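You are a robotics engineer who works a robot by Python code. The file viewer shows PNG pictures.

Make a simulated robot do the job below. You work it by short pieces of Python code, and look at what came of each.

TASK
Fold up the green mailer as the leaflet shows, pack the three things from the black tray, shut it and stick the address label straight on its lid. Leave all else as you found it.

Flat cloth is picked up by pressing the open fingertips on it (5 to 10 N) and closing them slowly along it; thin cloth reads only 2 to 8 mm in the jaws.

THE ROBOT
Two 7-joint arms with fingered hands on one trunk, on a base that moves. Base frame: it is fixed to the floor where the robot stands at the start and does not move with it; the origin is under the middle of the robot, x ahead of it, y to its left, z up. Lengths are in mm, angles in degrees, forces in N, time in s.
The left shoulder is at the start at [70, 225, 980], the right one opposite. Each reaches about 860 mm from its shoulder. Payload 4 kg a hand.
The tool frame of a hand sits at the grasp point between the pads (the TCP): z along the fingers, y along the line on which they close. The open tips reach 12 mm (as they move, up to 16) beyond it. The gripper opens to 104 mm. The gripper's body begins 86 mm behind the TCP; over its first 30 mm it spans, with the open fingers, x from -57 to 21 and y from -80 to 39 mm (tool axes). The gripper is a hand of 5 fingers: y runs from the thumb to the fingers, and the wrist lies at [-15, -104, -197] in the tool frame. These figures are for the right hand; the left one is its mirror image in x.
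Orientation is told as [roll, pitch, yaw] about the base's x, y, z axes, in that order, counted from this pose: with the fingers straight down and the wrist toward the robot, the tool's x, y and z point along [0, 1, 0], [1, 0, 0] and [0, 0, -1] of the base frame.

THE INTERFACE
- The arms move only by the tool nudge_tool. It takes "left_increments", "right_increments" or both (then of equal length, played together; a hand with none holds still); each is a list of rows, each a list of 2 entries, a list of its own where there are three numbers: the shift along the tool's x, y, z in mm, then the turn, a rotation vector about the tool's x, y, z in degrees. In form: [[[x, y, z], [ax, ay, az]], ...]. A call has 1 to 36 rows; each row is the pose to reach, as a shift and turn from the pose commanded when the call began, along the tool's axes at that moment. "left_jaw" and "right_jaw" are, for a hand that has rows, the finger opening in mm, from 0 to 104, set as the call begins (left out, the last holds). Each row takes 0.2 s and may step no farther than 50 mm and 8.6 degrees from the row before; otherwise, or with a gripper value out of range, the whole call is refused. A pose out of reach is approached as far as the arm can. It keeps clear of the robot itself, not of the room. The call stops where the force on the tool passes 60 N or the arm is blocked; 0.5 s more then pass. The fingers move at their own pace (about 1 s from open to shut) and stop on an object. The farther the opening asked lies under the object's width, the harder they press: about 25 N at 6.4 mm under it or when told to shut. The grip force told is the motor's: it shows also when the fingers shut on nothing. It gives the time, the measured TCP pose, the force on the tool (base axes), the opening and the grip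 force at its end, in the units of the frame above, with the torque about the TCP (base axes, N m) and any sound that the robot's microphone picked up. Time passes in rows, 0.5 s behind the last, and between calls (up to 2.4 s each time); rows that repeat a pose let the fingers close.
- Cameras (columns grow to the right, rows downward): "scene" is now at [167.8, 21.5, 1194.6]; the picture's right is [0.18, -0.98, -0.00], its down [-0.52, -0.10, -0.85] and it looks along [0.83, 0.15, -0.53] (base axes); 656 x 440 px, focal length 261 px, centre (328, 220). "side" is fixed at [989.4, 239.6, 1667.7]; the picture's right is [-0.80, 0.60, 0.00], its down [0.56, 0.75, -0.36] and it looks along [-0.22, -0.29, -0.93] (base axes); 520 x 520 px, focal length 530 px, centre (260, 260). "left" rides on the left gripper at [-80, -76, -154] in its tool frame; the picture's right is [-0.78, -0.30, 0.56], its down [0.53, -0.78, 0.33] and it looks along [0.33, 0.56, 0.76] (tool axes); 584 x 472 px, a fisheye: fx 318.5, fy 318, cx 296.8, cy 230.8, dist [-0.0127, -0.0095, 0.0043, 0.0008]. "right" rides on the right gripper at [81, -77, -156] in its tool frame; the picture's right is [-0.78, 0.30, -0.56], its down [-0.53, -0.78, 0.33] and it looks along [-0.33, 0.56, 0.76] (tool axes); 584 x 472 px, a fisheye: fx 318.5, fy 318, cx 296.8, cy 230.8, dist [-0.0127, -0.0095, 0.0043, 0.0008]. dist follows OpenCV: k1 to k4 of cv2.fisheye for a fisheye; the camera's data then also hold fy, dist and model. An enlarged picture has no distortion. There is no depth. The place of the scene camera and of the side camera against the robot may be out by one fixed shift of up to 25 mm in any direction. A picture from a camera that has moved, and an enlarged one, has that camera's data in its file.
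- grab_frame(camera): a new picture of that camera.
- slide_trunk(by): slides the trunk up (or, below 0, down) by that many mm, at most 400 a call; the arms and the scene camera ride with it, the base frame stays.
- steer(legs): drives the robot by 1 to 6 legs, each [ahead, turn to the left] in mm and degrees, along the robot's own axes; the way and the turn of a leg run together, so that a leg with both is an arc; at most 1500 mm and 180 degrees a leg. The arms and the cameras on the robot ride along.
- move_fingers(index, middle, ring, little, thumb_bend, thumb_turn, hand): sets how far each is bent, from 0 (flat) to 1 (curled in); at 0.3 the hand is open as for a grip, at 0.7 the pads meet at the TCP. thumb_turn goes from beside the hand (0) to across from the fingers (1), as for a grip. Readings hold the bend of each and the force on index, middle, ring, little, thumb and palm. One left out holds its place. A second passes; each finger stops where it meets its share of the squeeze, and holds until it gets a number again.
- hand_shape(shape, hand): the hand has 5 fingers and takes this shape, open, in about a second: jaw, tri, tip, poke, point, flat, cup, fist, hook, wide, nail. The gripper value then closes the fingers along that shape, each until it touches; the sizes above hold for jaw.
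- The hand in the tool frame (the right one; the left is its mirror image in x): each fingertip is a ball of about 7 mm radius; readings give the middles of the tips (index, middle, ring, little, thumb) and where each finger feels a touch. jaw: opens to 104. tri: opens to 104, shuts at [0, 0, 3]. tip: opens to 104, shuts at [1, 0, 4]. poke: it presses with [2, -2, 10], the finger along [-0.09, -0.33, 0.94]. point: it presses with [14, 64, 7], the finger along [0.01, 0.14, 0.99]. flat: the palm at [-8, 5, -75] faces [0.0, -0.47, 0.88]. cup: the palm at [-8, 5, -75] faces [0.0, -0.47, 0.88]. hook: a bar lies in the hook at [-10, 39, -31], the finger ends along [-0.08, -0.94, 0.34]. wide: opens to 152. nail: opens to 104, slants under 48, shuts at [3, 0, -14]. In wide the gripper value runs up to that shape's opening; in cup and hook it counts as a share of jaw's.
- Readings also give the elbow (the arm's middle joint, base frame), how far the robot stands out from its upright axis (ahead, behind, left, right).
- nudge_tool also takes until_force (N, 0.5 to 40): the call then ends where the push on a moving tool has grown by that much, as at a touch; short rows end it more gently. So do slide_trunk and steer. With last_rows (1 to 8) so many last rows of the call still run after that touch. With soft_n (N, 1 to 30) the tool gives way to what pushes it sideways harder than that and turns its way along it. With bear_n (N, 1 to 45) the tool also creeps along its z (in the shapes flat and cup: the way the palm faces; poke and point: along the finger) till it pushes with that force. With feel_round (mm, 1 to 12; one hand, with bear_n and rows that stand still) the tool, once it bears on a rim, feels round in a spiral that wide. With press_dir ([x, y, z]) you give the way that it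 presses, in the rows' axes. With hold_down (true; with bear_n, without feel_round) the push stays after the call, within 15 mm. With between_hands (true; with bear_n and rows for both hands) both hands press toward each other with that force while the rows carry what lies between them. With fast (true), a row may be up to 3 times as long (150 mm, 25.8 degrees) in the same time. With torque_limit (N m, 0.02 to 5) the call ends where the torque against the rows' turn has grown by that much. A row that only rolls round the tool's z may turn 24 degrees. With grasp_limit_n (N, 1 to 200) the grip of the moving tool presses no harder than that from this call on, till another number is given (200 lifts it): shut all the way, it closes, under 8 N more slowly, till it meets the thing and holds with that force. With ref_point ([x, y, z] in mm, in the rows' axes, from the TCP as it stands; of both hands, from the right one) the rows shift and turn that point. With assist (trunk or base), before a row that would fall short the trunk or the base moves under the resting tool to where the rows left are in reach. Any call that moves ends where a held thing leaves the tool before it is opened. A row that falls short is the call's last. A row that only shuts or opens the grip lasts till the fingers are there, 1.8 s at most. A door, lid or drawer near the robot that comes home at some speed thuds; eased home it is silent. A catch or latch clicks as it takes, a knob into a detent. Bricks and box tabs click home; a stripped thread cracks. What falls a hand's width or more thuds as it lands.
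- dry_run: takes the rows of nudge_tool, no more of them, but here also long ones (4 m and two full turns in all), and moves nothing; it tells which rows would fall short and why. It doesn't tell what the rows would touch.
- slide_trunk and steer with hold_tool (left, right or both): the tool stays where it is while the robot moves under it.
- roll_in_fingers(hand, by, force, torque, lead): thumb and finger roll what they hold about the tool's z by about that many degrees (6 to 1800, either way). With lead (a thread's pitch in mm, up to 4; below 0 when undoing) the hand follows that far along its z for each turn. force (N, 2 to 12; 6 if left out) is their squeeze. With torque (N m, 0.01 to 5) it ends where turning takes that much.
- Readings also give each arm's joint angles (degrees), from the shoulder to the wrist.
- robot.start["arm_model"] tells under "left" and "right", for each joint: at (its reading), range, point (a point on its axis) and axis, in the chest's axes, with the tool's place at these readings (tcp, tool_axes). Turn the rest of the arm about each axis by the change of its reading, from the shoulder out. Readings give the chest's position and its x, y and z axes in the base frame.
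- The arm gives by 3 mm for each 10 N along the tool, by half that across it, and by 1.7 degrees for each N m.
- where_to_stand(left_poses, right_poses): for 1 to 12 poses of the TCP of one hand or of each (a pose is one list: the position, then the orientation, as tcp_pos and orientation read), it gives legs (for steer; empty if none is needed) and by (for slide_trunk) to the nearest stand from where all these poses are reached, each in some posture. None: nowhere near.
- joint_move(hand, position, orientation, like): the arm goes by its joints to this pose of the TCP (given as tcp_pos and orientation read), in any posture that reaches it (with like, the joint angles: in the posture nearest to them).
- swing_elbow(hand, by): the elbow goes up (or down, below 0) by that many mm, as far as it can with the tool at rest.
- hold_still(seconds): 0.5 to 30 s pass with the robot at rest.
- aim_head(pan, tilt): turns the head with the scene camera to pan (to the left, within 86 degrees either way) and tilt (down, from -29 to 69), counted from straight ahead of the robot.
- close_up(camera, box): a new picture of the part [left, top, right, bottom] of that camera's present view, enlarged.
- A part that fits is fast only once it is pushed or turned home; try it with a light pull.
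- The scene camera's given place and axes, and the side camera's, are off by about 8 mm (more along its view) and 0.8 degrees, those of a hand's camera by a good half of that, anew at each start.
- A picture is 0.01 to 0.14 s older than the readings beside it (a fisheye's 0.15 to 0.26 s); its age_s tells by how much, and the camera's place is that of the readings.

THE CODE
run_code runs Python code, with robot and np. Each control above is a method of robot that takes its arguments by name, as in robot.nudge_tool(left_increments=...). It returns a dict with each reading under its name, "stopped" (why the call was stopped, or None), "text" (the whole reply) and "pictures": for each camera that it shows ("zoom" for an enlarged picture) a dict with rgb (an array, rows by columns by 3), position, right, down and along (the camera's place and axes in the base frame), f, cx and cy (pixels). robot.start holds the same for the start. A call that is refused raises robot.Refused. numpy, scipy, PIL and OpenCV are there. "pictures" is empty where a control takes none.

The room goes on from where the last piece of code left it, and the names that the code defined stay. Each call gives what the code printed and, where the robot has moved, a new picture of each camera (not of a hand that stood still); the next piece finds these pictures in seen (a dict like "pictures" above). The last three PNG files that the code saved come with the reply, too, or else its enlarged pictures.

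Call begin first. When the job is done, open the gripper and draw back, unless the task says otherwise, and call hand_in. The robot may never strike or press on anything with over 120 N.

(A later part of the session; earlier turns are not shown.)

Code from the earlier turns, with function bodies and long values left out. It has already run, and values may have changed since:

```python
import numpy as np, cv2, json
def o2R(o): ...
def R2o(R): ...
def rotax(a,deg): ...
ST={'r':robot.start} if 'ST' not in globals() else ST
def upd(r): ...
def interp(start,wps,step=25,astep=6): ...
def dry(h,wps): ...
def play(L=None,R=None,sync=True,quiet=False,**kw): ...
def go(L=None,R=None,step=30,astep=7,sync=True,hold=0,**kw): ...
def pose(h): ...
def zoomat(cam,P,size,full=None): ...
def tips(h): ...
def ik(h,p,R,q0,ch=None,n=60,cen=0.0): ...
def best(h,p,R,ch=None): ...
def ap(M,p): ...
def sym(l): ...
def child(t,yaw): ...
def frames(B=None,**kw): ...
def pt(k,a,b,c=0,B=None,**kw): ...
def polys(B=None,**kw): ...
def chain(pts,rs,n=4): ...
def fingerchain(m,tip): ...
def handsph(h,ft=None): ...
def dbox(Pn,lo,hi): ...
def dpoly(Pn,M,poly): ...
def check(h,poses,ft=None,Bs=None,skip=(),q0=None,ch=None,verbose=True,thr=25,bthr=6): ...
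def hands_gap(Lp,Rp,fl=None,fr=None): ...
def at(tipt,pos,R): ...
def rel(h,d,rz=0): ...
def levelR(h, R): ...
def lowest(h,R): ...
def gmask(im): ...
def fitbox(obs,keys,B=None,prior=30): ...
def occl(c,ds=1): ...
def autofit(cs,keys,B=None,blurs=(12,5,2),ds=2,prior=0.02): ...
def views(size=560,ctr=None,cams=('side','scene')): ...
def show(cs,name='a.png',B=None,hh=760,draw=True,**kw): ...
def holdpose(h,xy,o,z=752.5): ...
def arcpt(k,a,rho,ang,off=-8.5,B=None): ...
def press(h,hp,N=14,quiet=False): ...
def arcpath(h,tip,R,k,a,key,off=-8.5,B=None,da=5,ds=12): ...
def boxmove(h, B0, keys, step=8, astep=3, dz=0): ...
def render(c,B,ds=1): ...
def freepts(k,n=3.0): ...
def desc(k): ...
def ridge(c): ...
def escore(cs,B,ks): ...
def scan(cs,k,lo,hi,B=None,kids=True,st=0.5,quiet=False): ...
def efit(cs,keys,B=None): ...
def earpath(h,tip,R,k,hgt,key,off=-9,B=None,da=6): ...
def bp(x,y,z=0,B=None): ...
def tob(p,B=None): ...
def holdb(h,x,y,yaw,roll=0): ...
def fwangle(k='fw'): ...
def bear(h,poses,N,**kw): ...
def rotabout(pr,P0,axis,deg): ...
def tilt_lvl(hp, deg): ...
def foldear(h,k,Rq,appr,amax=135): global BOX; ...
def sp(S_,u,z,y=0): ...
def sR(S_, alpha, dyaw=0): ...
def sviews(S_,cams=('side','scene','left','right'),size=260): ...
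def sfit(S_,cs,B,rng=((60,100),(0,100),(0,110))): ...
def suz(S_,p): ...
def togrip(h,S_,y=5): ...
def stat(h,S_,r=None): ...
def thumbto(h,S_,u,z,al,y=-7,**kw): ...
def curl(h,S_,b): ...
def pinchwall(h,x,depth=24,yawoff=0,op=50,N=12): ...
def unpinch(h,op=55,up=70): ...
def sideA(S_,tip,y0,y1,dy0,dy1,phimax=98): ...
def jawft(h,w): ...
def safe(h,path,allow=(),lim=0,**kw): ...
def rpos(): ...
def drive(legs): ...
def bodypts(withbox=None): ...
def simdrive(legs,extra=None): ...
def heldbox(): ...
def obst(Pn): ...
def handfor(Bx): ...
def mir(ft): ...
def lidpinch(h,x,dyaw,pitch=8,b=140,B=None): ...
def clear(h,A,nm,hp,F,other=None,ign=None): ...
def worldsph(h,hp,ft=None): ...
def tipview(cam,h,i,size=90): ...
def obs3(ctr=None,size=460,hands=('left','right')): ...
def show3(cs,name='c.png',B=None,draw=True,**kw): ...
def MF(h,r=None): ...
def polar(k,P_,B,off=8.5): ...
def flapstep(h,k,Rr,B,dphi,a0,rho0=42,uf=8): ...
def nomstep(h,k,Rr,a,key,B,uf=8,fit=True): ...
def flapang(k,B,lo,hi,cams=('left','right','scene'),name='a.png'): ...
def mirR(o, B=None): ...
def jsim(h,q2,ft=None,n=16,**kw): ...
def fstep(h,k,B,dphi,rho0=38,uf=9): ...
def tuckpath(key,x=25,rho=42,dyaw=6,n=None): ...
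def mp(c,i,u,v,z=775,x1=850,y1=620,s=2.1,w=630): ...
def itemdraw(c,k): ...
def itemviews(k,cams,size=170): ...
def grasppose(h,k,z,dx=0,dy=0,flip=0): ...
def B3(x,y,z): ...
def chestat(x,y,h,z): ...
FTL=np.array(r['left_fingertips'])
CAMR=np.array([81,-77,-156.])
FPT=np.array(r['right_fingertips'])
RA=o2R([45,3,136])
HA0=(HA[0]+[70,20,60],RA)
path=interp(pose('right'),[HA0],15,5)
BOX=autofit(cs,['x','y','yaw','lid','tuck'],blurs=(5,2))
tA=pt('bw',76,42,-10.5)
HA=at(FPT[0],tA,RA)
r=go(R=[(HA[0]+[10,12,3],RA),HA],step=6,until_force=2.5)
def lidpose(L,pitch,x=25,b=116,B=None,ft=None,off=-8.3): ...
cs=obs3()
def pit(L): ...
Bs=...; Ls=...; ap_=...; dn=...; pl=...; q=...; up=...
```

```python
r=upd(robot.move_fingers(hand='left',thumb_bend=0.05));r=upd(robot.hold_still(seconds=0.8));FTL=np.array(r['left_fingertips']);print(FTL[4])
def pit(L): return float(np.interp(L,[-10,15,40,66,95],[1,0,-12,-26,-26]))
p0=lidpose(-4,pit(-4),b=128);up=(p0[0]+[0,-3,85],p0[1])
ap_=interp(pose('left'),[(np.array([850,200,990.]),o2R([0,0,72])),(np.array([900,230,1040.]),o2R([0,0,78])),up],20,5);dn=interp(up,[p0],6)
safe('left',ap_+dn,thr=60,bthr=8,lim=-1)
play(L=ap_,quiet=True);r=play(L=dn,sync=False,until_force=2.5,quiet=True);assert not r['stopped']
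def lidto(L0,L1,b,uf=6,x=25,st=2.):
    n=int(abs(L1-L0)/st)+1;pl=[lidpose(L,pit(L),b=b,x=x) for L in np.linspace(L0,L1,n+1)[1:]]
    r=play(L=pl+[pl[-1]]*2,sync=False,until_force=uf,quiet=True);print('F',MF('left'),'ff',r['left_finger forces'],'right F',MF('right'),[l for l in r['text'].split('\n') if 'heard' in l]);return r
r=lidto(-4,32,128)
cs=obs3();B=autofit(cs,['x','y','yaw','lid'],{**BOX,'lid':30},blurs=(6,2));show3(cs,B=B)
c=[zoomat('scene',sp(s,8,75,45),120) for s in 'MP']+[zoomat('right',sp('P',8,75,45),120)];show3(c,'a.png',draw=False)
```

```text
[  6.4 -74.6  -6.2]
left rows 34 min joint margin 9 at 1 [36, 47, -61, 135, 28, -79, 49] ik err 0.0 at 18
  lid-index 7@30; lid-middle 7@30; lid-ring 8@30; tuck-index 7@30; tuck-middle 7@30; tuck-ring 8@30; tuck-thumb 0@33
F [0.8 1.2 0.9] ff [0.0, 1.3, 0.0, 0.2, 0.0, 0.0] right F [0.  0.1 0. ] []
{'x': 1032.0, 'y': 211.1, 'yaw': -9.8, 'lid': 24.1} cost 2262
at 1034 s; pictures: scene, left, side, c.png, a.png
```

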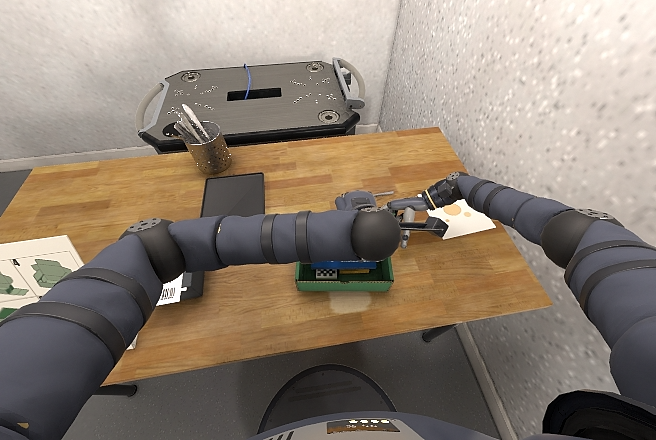

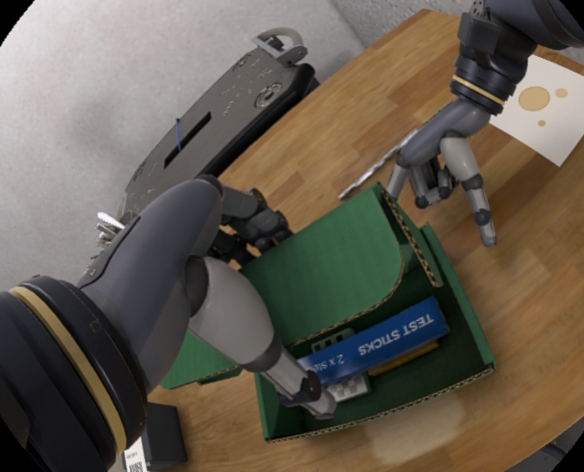

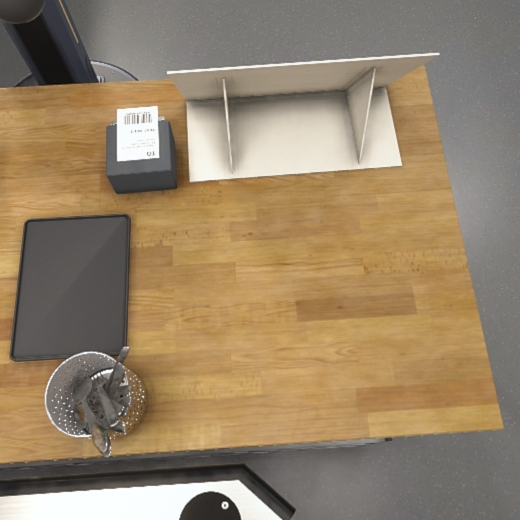

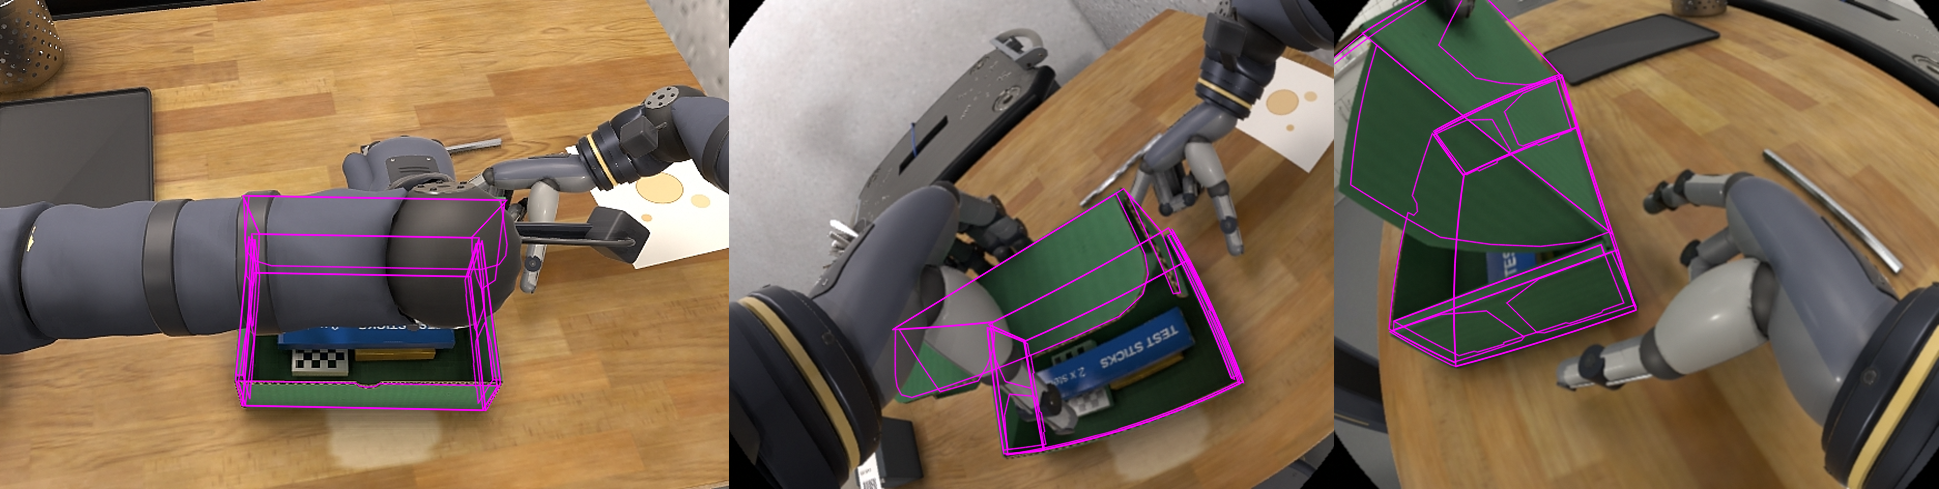

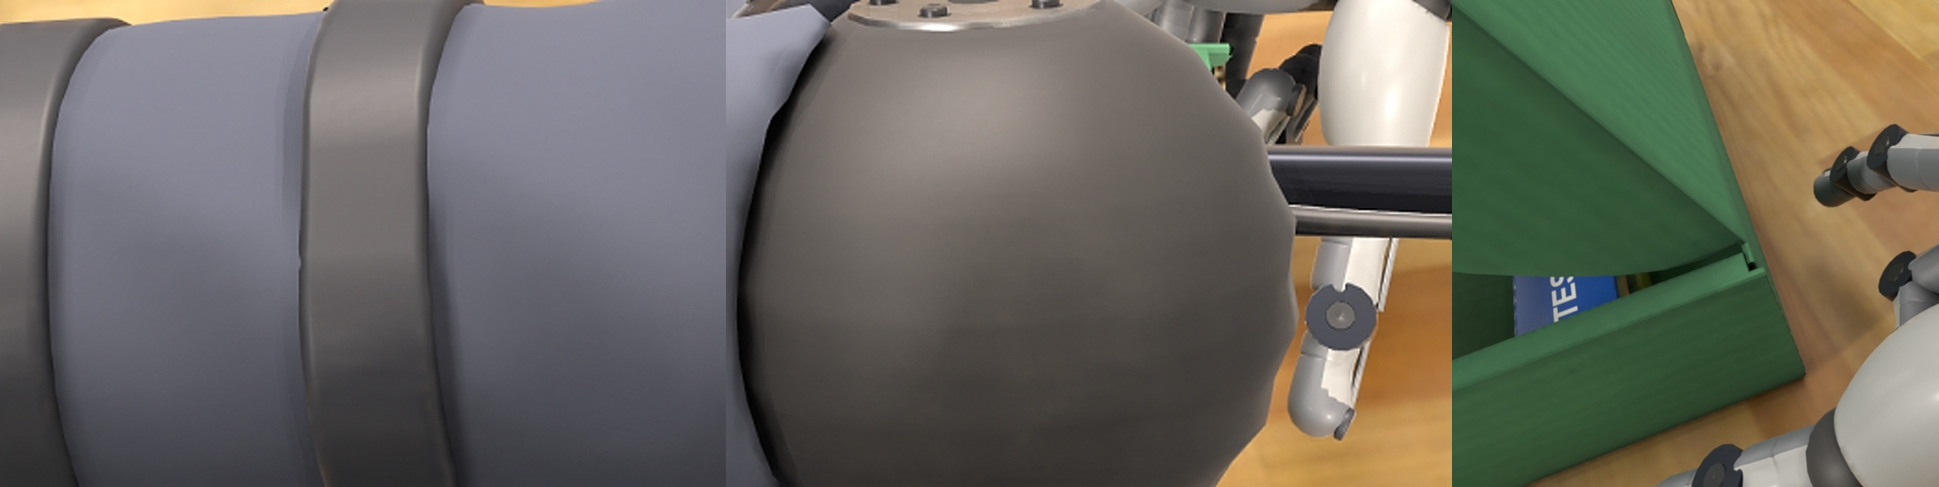

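```python
BOX=autofit(cs,['x','y','yaw','lid','bw','tuck'],B,blurs=(4,2))
def lidpolar(B=None):
    t=tips('left');return polar('lid',(t[0]+t[1])/2,B or BOX,8.3)
def lidgo(L1,b1,x1=None,uf=6,pitch=None,st=2.):
    x0,b0,L0=lidpolar();x1=x0 if x1 is None else x1;p0=R2o(rotax([0,0,1],-BOX['yaw']-90)@pose('left')[1])[1];p1=pit(L1) if pitch is None else pitch
    ft=np.array(ST['r']['left_fingertips']);n=int(max(abs(L1-L0)/st,abs(b1-b0)/4,abs(p1-p0)/2,abs(x1-x0)/4))+1
    pl=[lidpose(L0+(L1-L0)*t,p0+(p1-p0)*t,b=b0+(b1-b0)*t,x=x0+(x1-x0)*t,ft=ft) for t in np.arange(1,n+1)/n]
    r=play(L=pl+[pl[-1]]*2,until_force=uf,quiet=True);print('F',MF('left'),'ff',r['left_finger forces'],'right F',MF('right'),[l for l in r['text'].split('\n') if 'heard' in l]);return r
print(np.round(lidpolar(),1))
r=lidgo(48,122,x1=15)
cs=obs3();B=autofit(cs,['x','y','yaw','lid','bw'],{**BOX,'lid':46},blurs=(6,2));show3(cs,B=B);print(np.round(lidpolar(B),1))
c=[zoomat('scene',sp('M',8,75,30,),160),zoomat('left',sp('P',8,75,30),140),zoomat('right',sp('P',8,75,30),140)];show3(c,'a.png',draw=False)
```

```text
{'x': 1032.4, 'y': 211.5, 'yaw': -9.1, 'lid': 16.4, 'bw': 92.4, 'tuck': 70.8} cost 2175
[ 24.3 123.4  15.7]
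F [-0.1  1.2  2.2] ff [0.1, 1.7, 0.0, 0.0, 0.0, 0.0] right F [-0.   0.3 -0.1] []
{'x': 1025.5, 'y': 186.5, 'yaw': -14.8, 'lid': 43.7, 'bw': 90.0} cost 805
[ 16.8 105.1  43. ]
at 1039 s; pictures: scene, left, side, c.png, a.png
```

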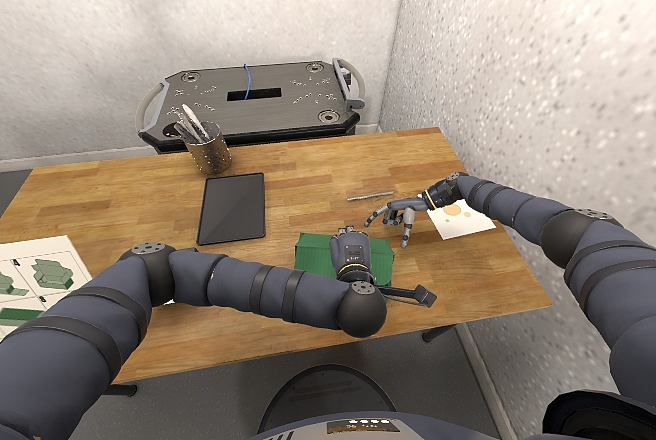

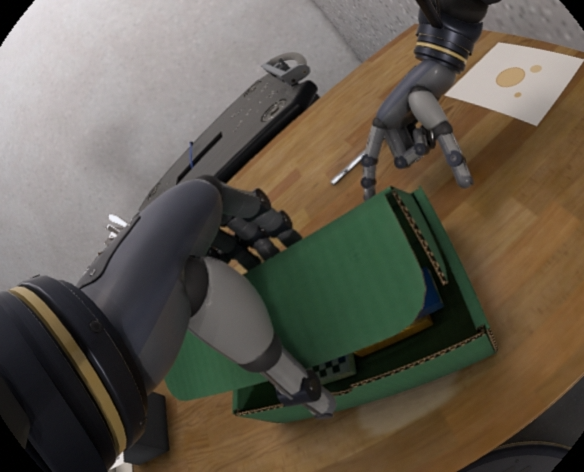

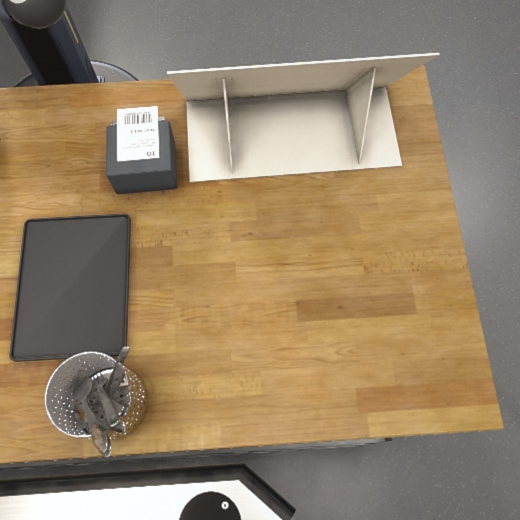

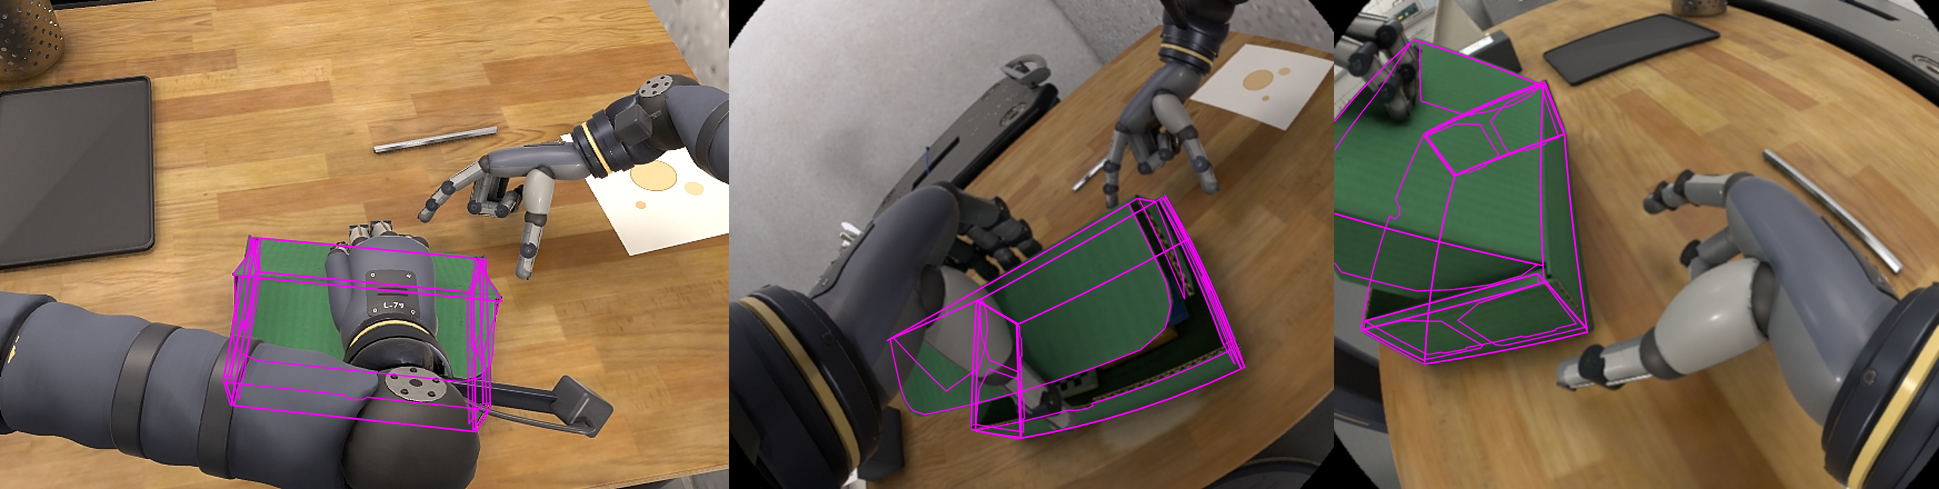

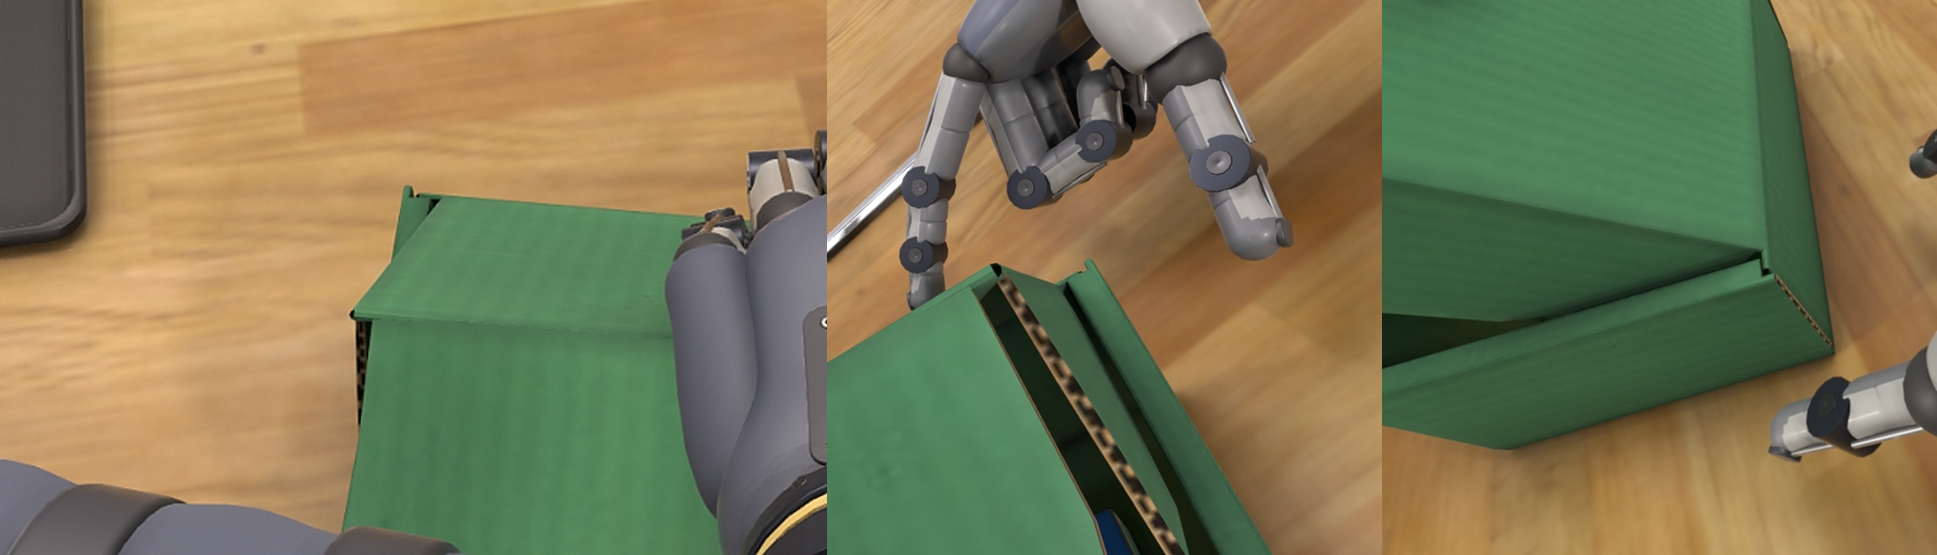

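```python
BOX=autofit(cs,['x','y','yaw','lid','bw','tuck'],B,blurs=(4,2))
FTL=np.array(ST['r']['left_fingertips']);XB=15
Bposes=[pose('left'),lidpose(62,-26,x=XB,b=108),lidpose(90,-26,x=XB,b=108)];Ls=[44,62,90]
OLs=[worldsph('left',p_) for p_ in Bposes];Fs=[frames(lid=L) for L in Ls];res=[]
q0=np.array(ST['r']['right_joint angles'])
A,nm=handsph('right',FPT);dt=np.linalg.norm(A[:,:3]-FPT[0],axis=1);ign={'bw':np.where(nm=='index',np.clip(14-dt*0.3,0,14),0),'lid':np.where(nm=='index',4,0)}
for x in (15,35):
    tp=pt('bw',x,38,-8.5)
    for ro in range(0,61,10):
        for pi in range(0,61,10):
            for ya in range(105,196,15):
                R=o2R([ro,pi,ya]);hp=at(FPT[0],tp,R);c=min(min(clear('right',A,nm,hp,F,O,ign).values()) for F,O in zip(Fs,OLs))
                if c>7:
                    q,e,m,pts=ik('right',*hp,q0,n=30,cen=0.3)
                    if e<1 and m>10: res.append((round(c),x,(ro,pi,ya),round(m),q.round().astype(int).tolist(),(hp[0]+hp[1]@CAMR).round().tolist()))
res.sort(key=lambda a:(a[1],-a[3]))
for x in [r_ for r_ in res if r_[1]==15][:8]+[r_ for r_ in res if r_[1]==35][:8]: print(x)
check('left',interp(Bposes[0],Bposes[1:],6,3),Bs=False,thr=40)
```

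```text
{'x': 1025.7, 'y': 186.5, 'yaw': -14.6, 'lid': 43.9, 'bw': 89.8, 'tuck': 80.7} cost 796
(11, 15, (10, 10, 180), 46, [56, 34, -76, 67, 96, -69, -64], [1170.0, 224.0, 976.0])
(12, 15, (10, 0, 180), 45, [50, 33, -67, 61, 102, -70, -75], [1201.0, 224.0, 955.0])
(9, 15, (10, 20, 180), 44, [61, 32, -83, 70, 89, -71, -53], [1136.0, 224.0, 992.0])
(8, 15, (0, 0, 195), 43, [52, 32, -68, 60, 101, -72, -92], [1213.0, 235.0, 945.0])
(11, 15, (10, 30, 165), 43, [65, 32, -88, 76, 83, -72, -27], [1088.0, 216.0, 1002.0])
(8, 15, (10, 30, 180), 40, [66, 28, -89, 71, 84, -75, -43], [1099.0, 224.0, 1002.0])
(7, 15, (10, 20, 195), 39, [63, 26, -84, 63, 91, -76, -69], [1143.0, 245.0, 992.0])
(10, 15, (10, 10, 195), 38, [59, 26, -77, 56, 97, -77, -80], [1176.0, 254.0, 976.0])
(14, 35, (20, 0, 150), 60, [41, 46, -65, 77, 104, -54, -47], [1197.0, 180.0, 959.0])
(9, 35, (10, 0, 150), 58, [45, 51, -74, 86, 97, -42, -41], [1182.0, 154.0, 955.0])
(11, 35, (10, 0, 165), 57, [45, 44, -67, 75, 101, -58, -61], [1205.0, 184.0, 955.0])
(14, 35, (20, 10, 150), 57, [50, 45, -74, 78, 98, -58, -34], [1169.0, 196.0, 981.0])
(10, 35, (10, 10, 150), 56, [53, 48, -81, 88, 88, -49, -27], [1155.0, 170.0, 976.0])
(12, 35, (10, 20, 150), 56, [59, 44, -85, 86, 83, -59, -18], [1126.0, 187.0, 992.0])
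(11, 35, (10, 10, 165), 55, [53, 43, -77, 78, 94, -60, -48], [1176.0, 192.0, 976.0])
(14, 35, (20, 20, 150), 51, [57, 42, -80, 77, 93, -64, -23], [1139.0, 213.0, 996.0])
left rows 16 min joint margin 16 at 0 [41, 7, -91, 113, -13, -99, 82] ik err 0.0 at 9
  table-thumb 37@15
at 1039 s; pictures: none, as the robot has not moved
```

```python
RA=o2R([12,3,178]);nb=-frames()['bw'][:3,2];tA=pt('bw',17,38,-8.3)
path=interp(pose('right'),[at(FPT[0],tA+nb*40+[35,0,5],RA),at(FPT[0],tA+nb*12,RA)],8,4);safe('right',path,thr=25,bthr=15,lim=3);print(hands_gap([pose('left')],path))
r=play(R=path,quiet=True)
r=go(R=at(FPT[0],tA+nb*0.5,RA),step=1.5,sync=False,until_force=1.5,hold=2)
cs=obs3();B=autofit(cs,['x','y','yaw','lid','tuck'],blurs=(4,2));show3(cs,B=B);print(np.round(lidpolar(B),1),tob(tips('right')[0]))
```

```text
right rows 21 min joint margin 32 at 6 [47, 27, -46, 39, 96, -83, -65] ik err 0.0 at 5
  bw-index 12@20
(101, 20, 'index', 'palm')
t=1045.9 stop=None
 r p=[1126.3  275.2  789.6] o=[ 12.2   3.3 177.8] F=[ 0.4  0.1 -0.2] T=[0.03, 0.03, -0.05] w=103.6 g=0.2 ff=[0.7, 0.1, 0.0, 0.0, 0.0, 0.1] q=[63, 35, -92, 62, 118, -61, -73] el=[1340, 76, 1122]
  > left_mean force: [0.69, 1.19, 0.69]
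  > left_touch: [-, [13.4, 28.3, 7.0], -, -, -]
  > right_mean force: [0.32, 0.52, 0.04]
  > right_touch: [[18.1, 66.9, 4.5], -, -, -, -]
{'x': 1026.0, 'y': 186.6, 'yaw': -14.3, 'lid': 44.1, 'tuck': 84.9} cost 760
[ 15.4 106.3  42.8] [16.8 85.5 37.8]
at 1046 s; pictures: scene, right, side, c.png
```

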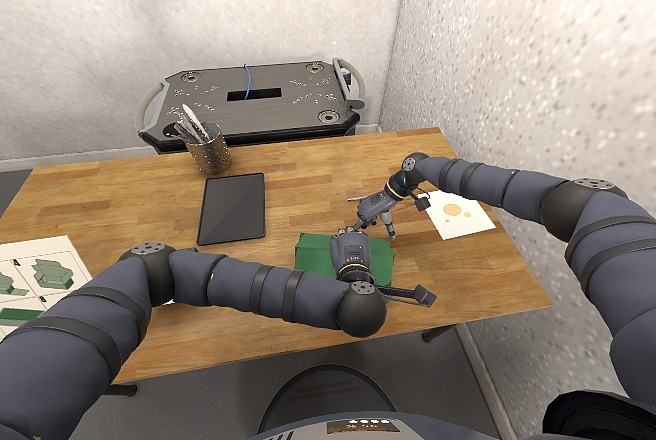

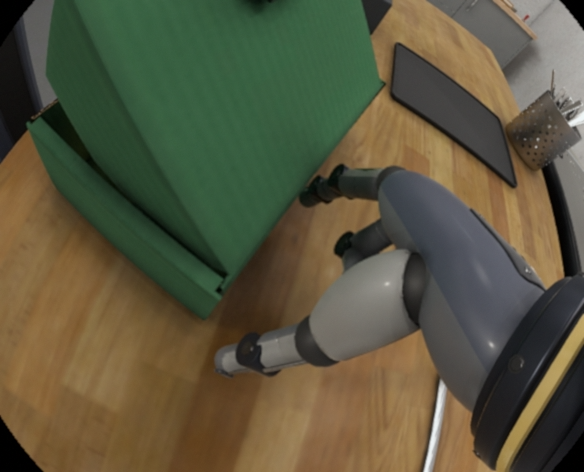

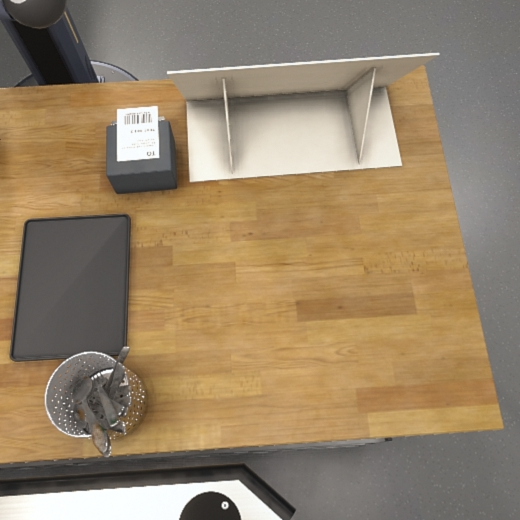

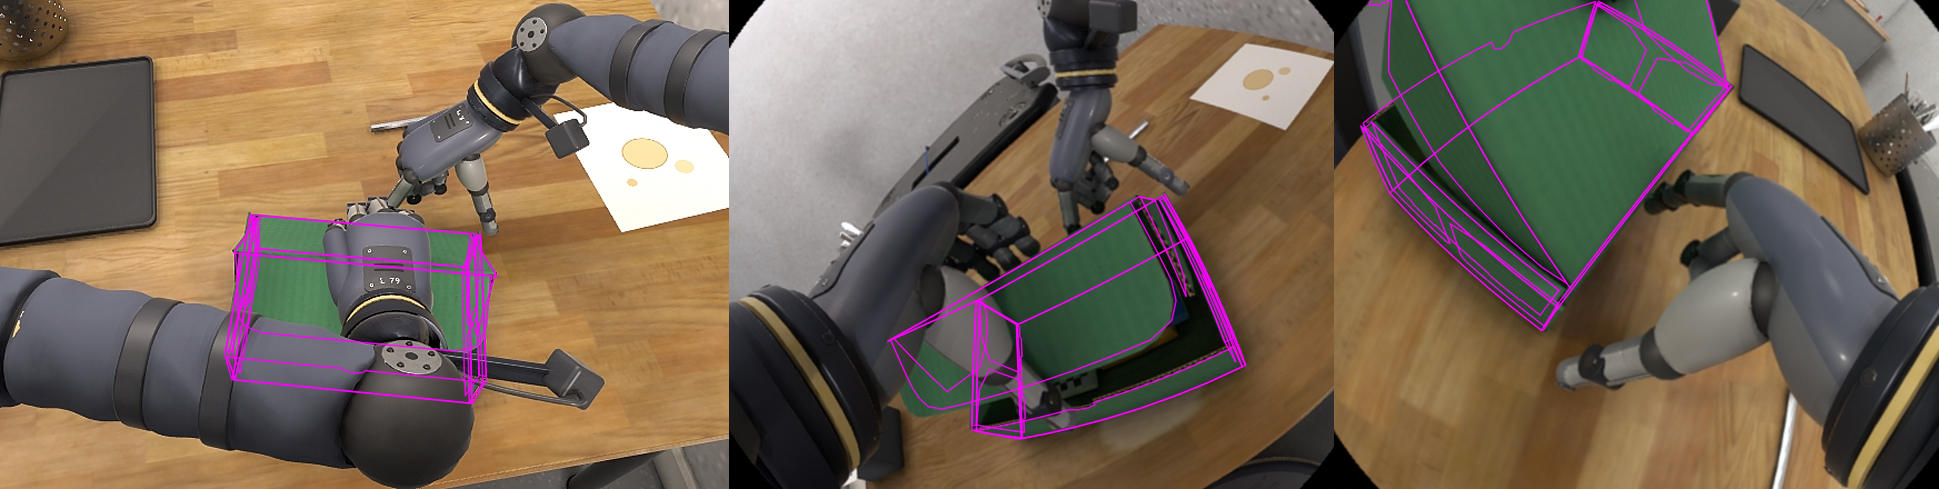

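```python
BOX={**B,'tuck':73}
r=lidgo(54,107,x1=15,pitch=-17)
def thumb(b):
    r=upd(robot.move_fingers(hand='left',thumb_bend=b));r=upd(robot.hold_still(seconds=0.6))
    print('thumb',b,np.round(r['left_fingertips'][4]),'ff',r['left_finger forces'],'F',MF('left'),'right',MF('right'),r['right_finger forces'][0])
def lookfront(B,lo=65,hi=120):
    cs=obs3();B=autofit(cs,['x','y','yaw','lid'],B,blurs=(4,2))
    cz=views(150,pt('tuck',75,40,0,B),('left',))+views(200,pt('tuck',-60,40,0,B),('scene',));B=scan(cz,'tuck',lo,hi,B)
    print('lid by fingers',np.round(lidpolar(B),1),'tuck by thumb',np.round(polar('tuck',tips('left')[4],B,8.3),1),'tip yz',tob2(pt('tuck',0,64.5,-1.3,B),B)[1:])
    show3(cs,B=B);show3(cz,'a.png',B,only=['tuck','fw']);return B
def tob2(p,B): return ap(np.linalg.inv(frames(B)['base']),p)
thumb(0.3);thumb(0.42)
B=lookfront({**BOX,'lid':53,'tuck':80})
```

```text
F [-0.2  1.3  1. ] ff [0.6, 0.7, 0.1, 0.1, 0.0, 0.0] right F [ 0.2 -0.  -0.1] []
thumb 0.3 [  5. -62.   0.] ff [4.8, 2.9, 0.1, 0.0, 4.6, 0.1] F [-1.   0.9  3. ] right [ 0.2  0.2 -0.2] 0.4
thumb 0.42 [  4. -58.   2.] ff [4.7, 5.3, 0.4, 0.1, 6.7, 0.0] F [-1.4  0.   4.8] right [-0.1  0.8 -0.2] 0.5
{'x': 1026.1, 'y': 186.2, 'yaw': -14.4, 'lid': 53.0} cost 619
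tuck 79.5 per cam [('left', 81.0, 0.09), ('scene', 76.0, 0.03)]
lid by fingers [ 15.7 105.7  53.7] tuck by thumb [15.3 68.6 82.8] tip yz [-89.2 116.5]
at 1052 s; pictures: scene, left, side, c.png, a.png
```

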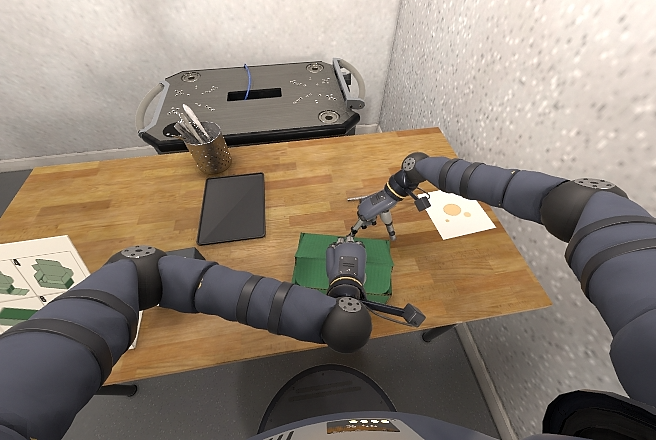

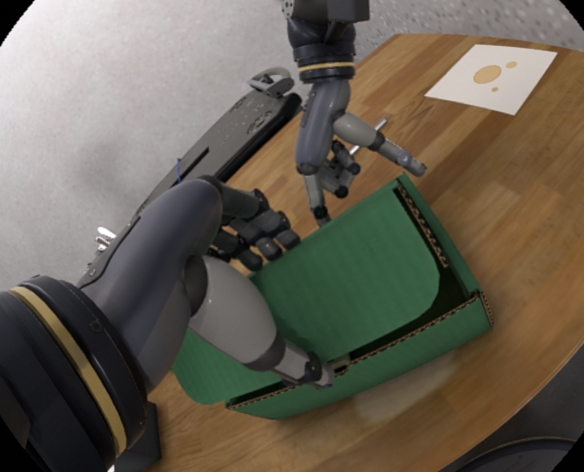

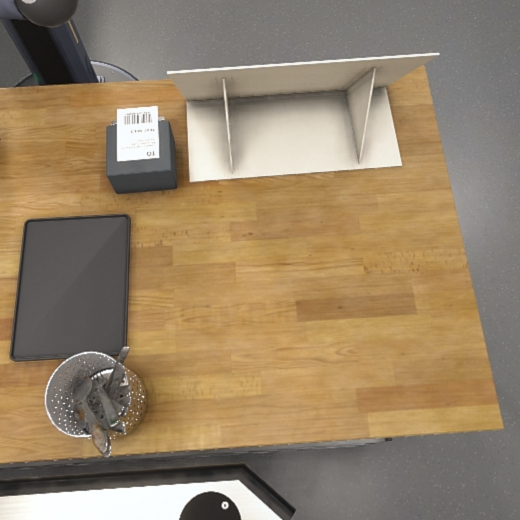

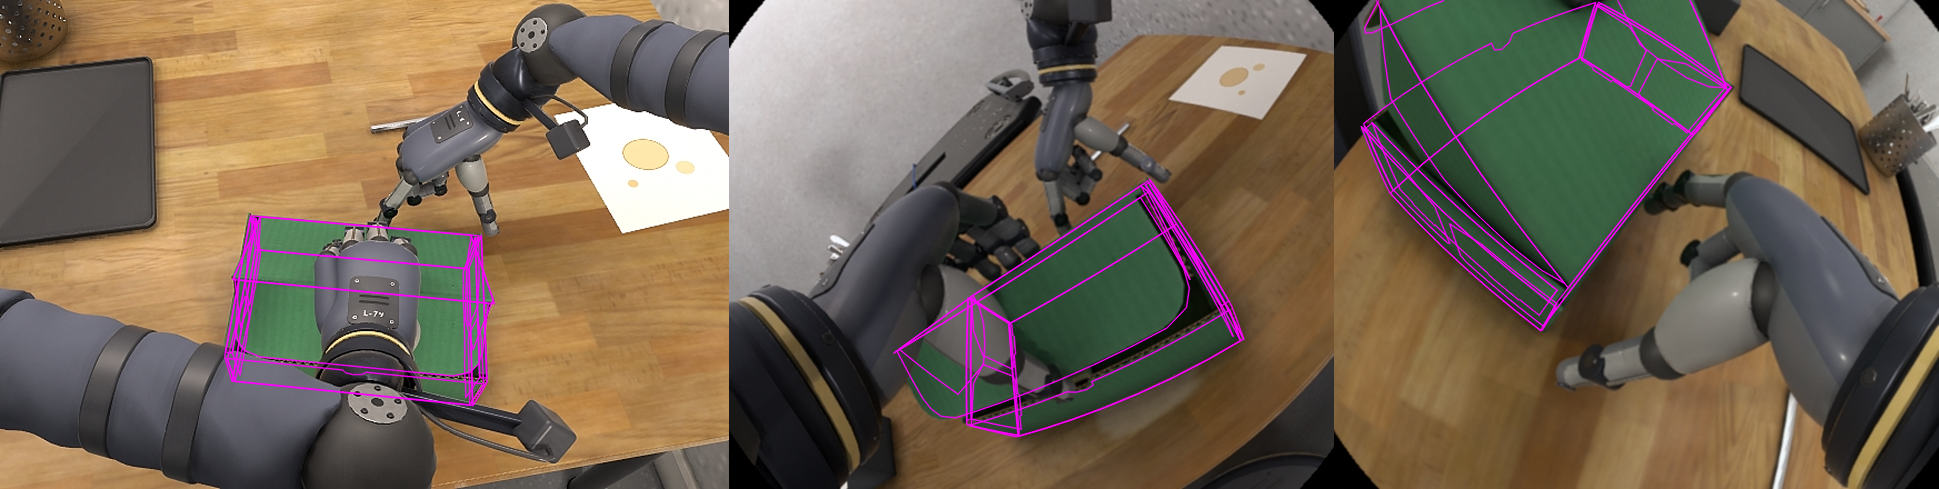

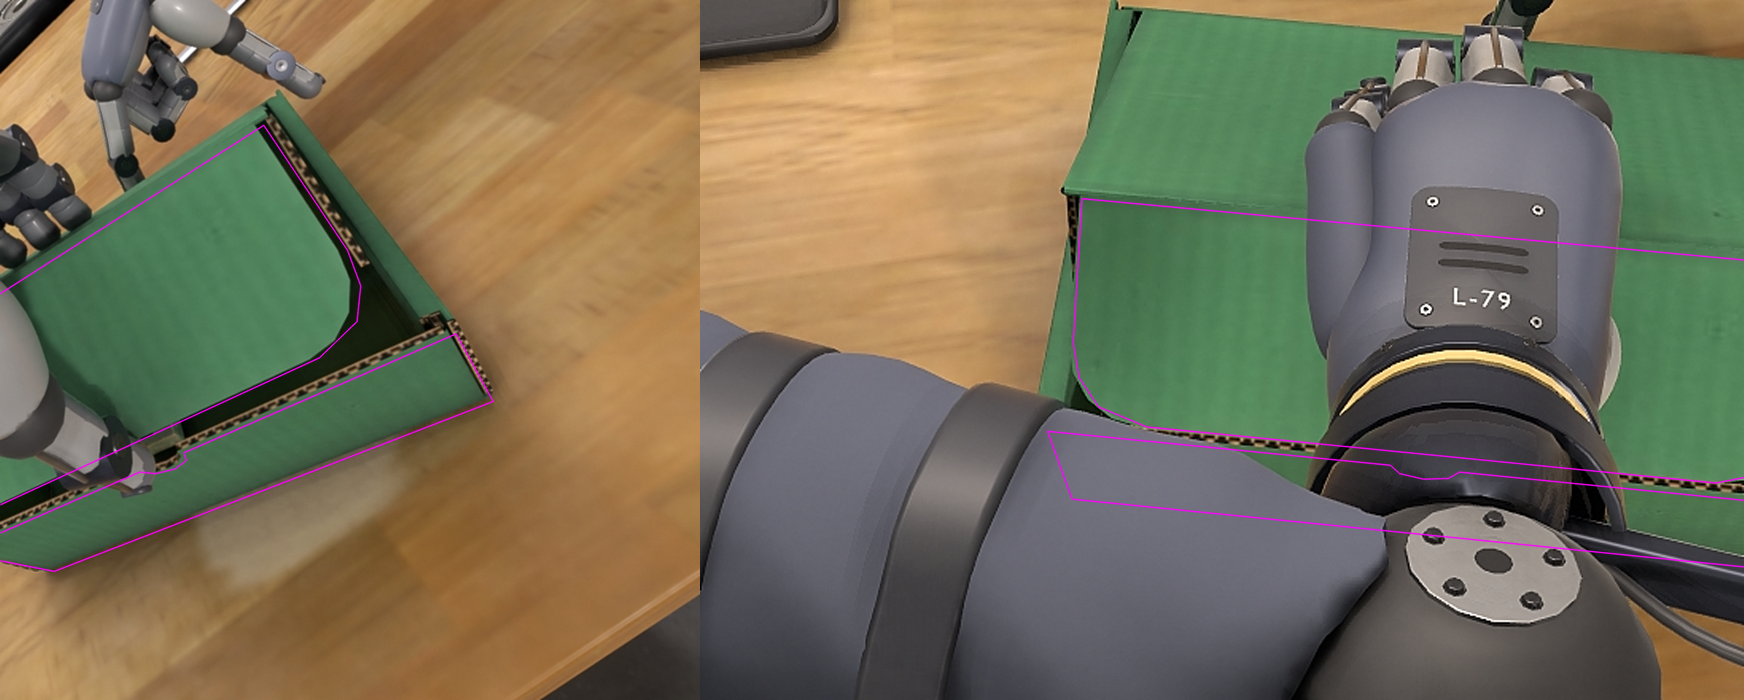

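```python
BOX={**B,'tuck':74}
thumb(0.12)
r=lidgo(59,107,x1=15,pitch=-11)
thumb(0.3);thumb(0.42);thumb(0.48)
B=lookfront({**BOX,'lid':58,'tuck':82})
```

```text
thumb 0.12 [  6. -71.  -4.] ff [0.7, 0.4, 0.0, 0.0, 0.0, 0.0] F [0.3 0.6 1. ] right [0.4 0.  0.2] 0.2
F [-0.2  0.6  1. ] ff [0.3, 0.9, 0.0, 0.0, 0.0, 0.0] right F [-0.2  0.3  0.3] []
thumb 0.3 [  5. -59.   0.] ff [0.6, 0.6, 0.0, 0.0, 0.0, 0.0] F [0.3 0.3 1.1] right [ 0.1  0.5 -0.5] 0.3
thumb 0.42 [  1. -40.   4.] ff [1.4, 0.0, 0.0, 0.1, 0.9, 0.0] F [-0.9 -0.4  1.7] right [ 0.2  0.7 -0.2] 0.4
thumb 0.48 [  1. -38.   2.] ff [0.7, 0.4, 0.1, 0.0, 1.1, 0.1] F [-0.2 -0.6  1.2] right [0.2 0.7 0. ] 0.3
{'x': 1026.5, 'y': 185.9, 'yaw': -14.3, 'lid': 57.7} cost 350
tuck 65.0 per cam [('left', 65.0, 0.04), ('scene', 65.0, 0.0)]
lid by fingers [ 12.7 107.4  59.1] tuck by thumb [14.5 44.5 79. ] tip yz [-102.5  115.6]
at 1060 s; pictures: scene, left, side, c.png, a.png
```

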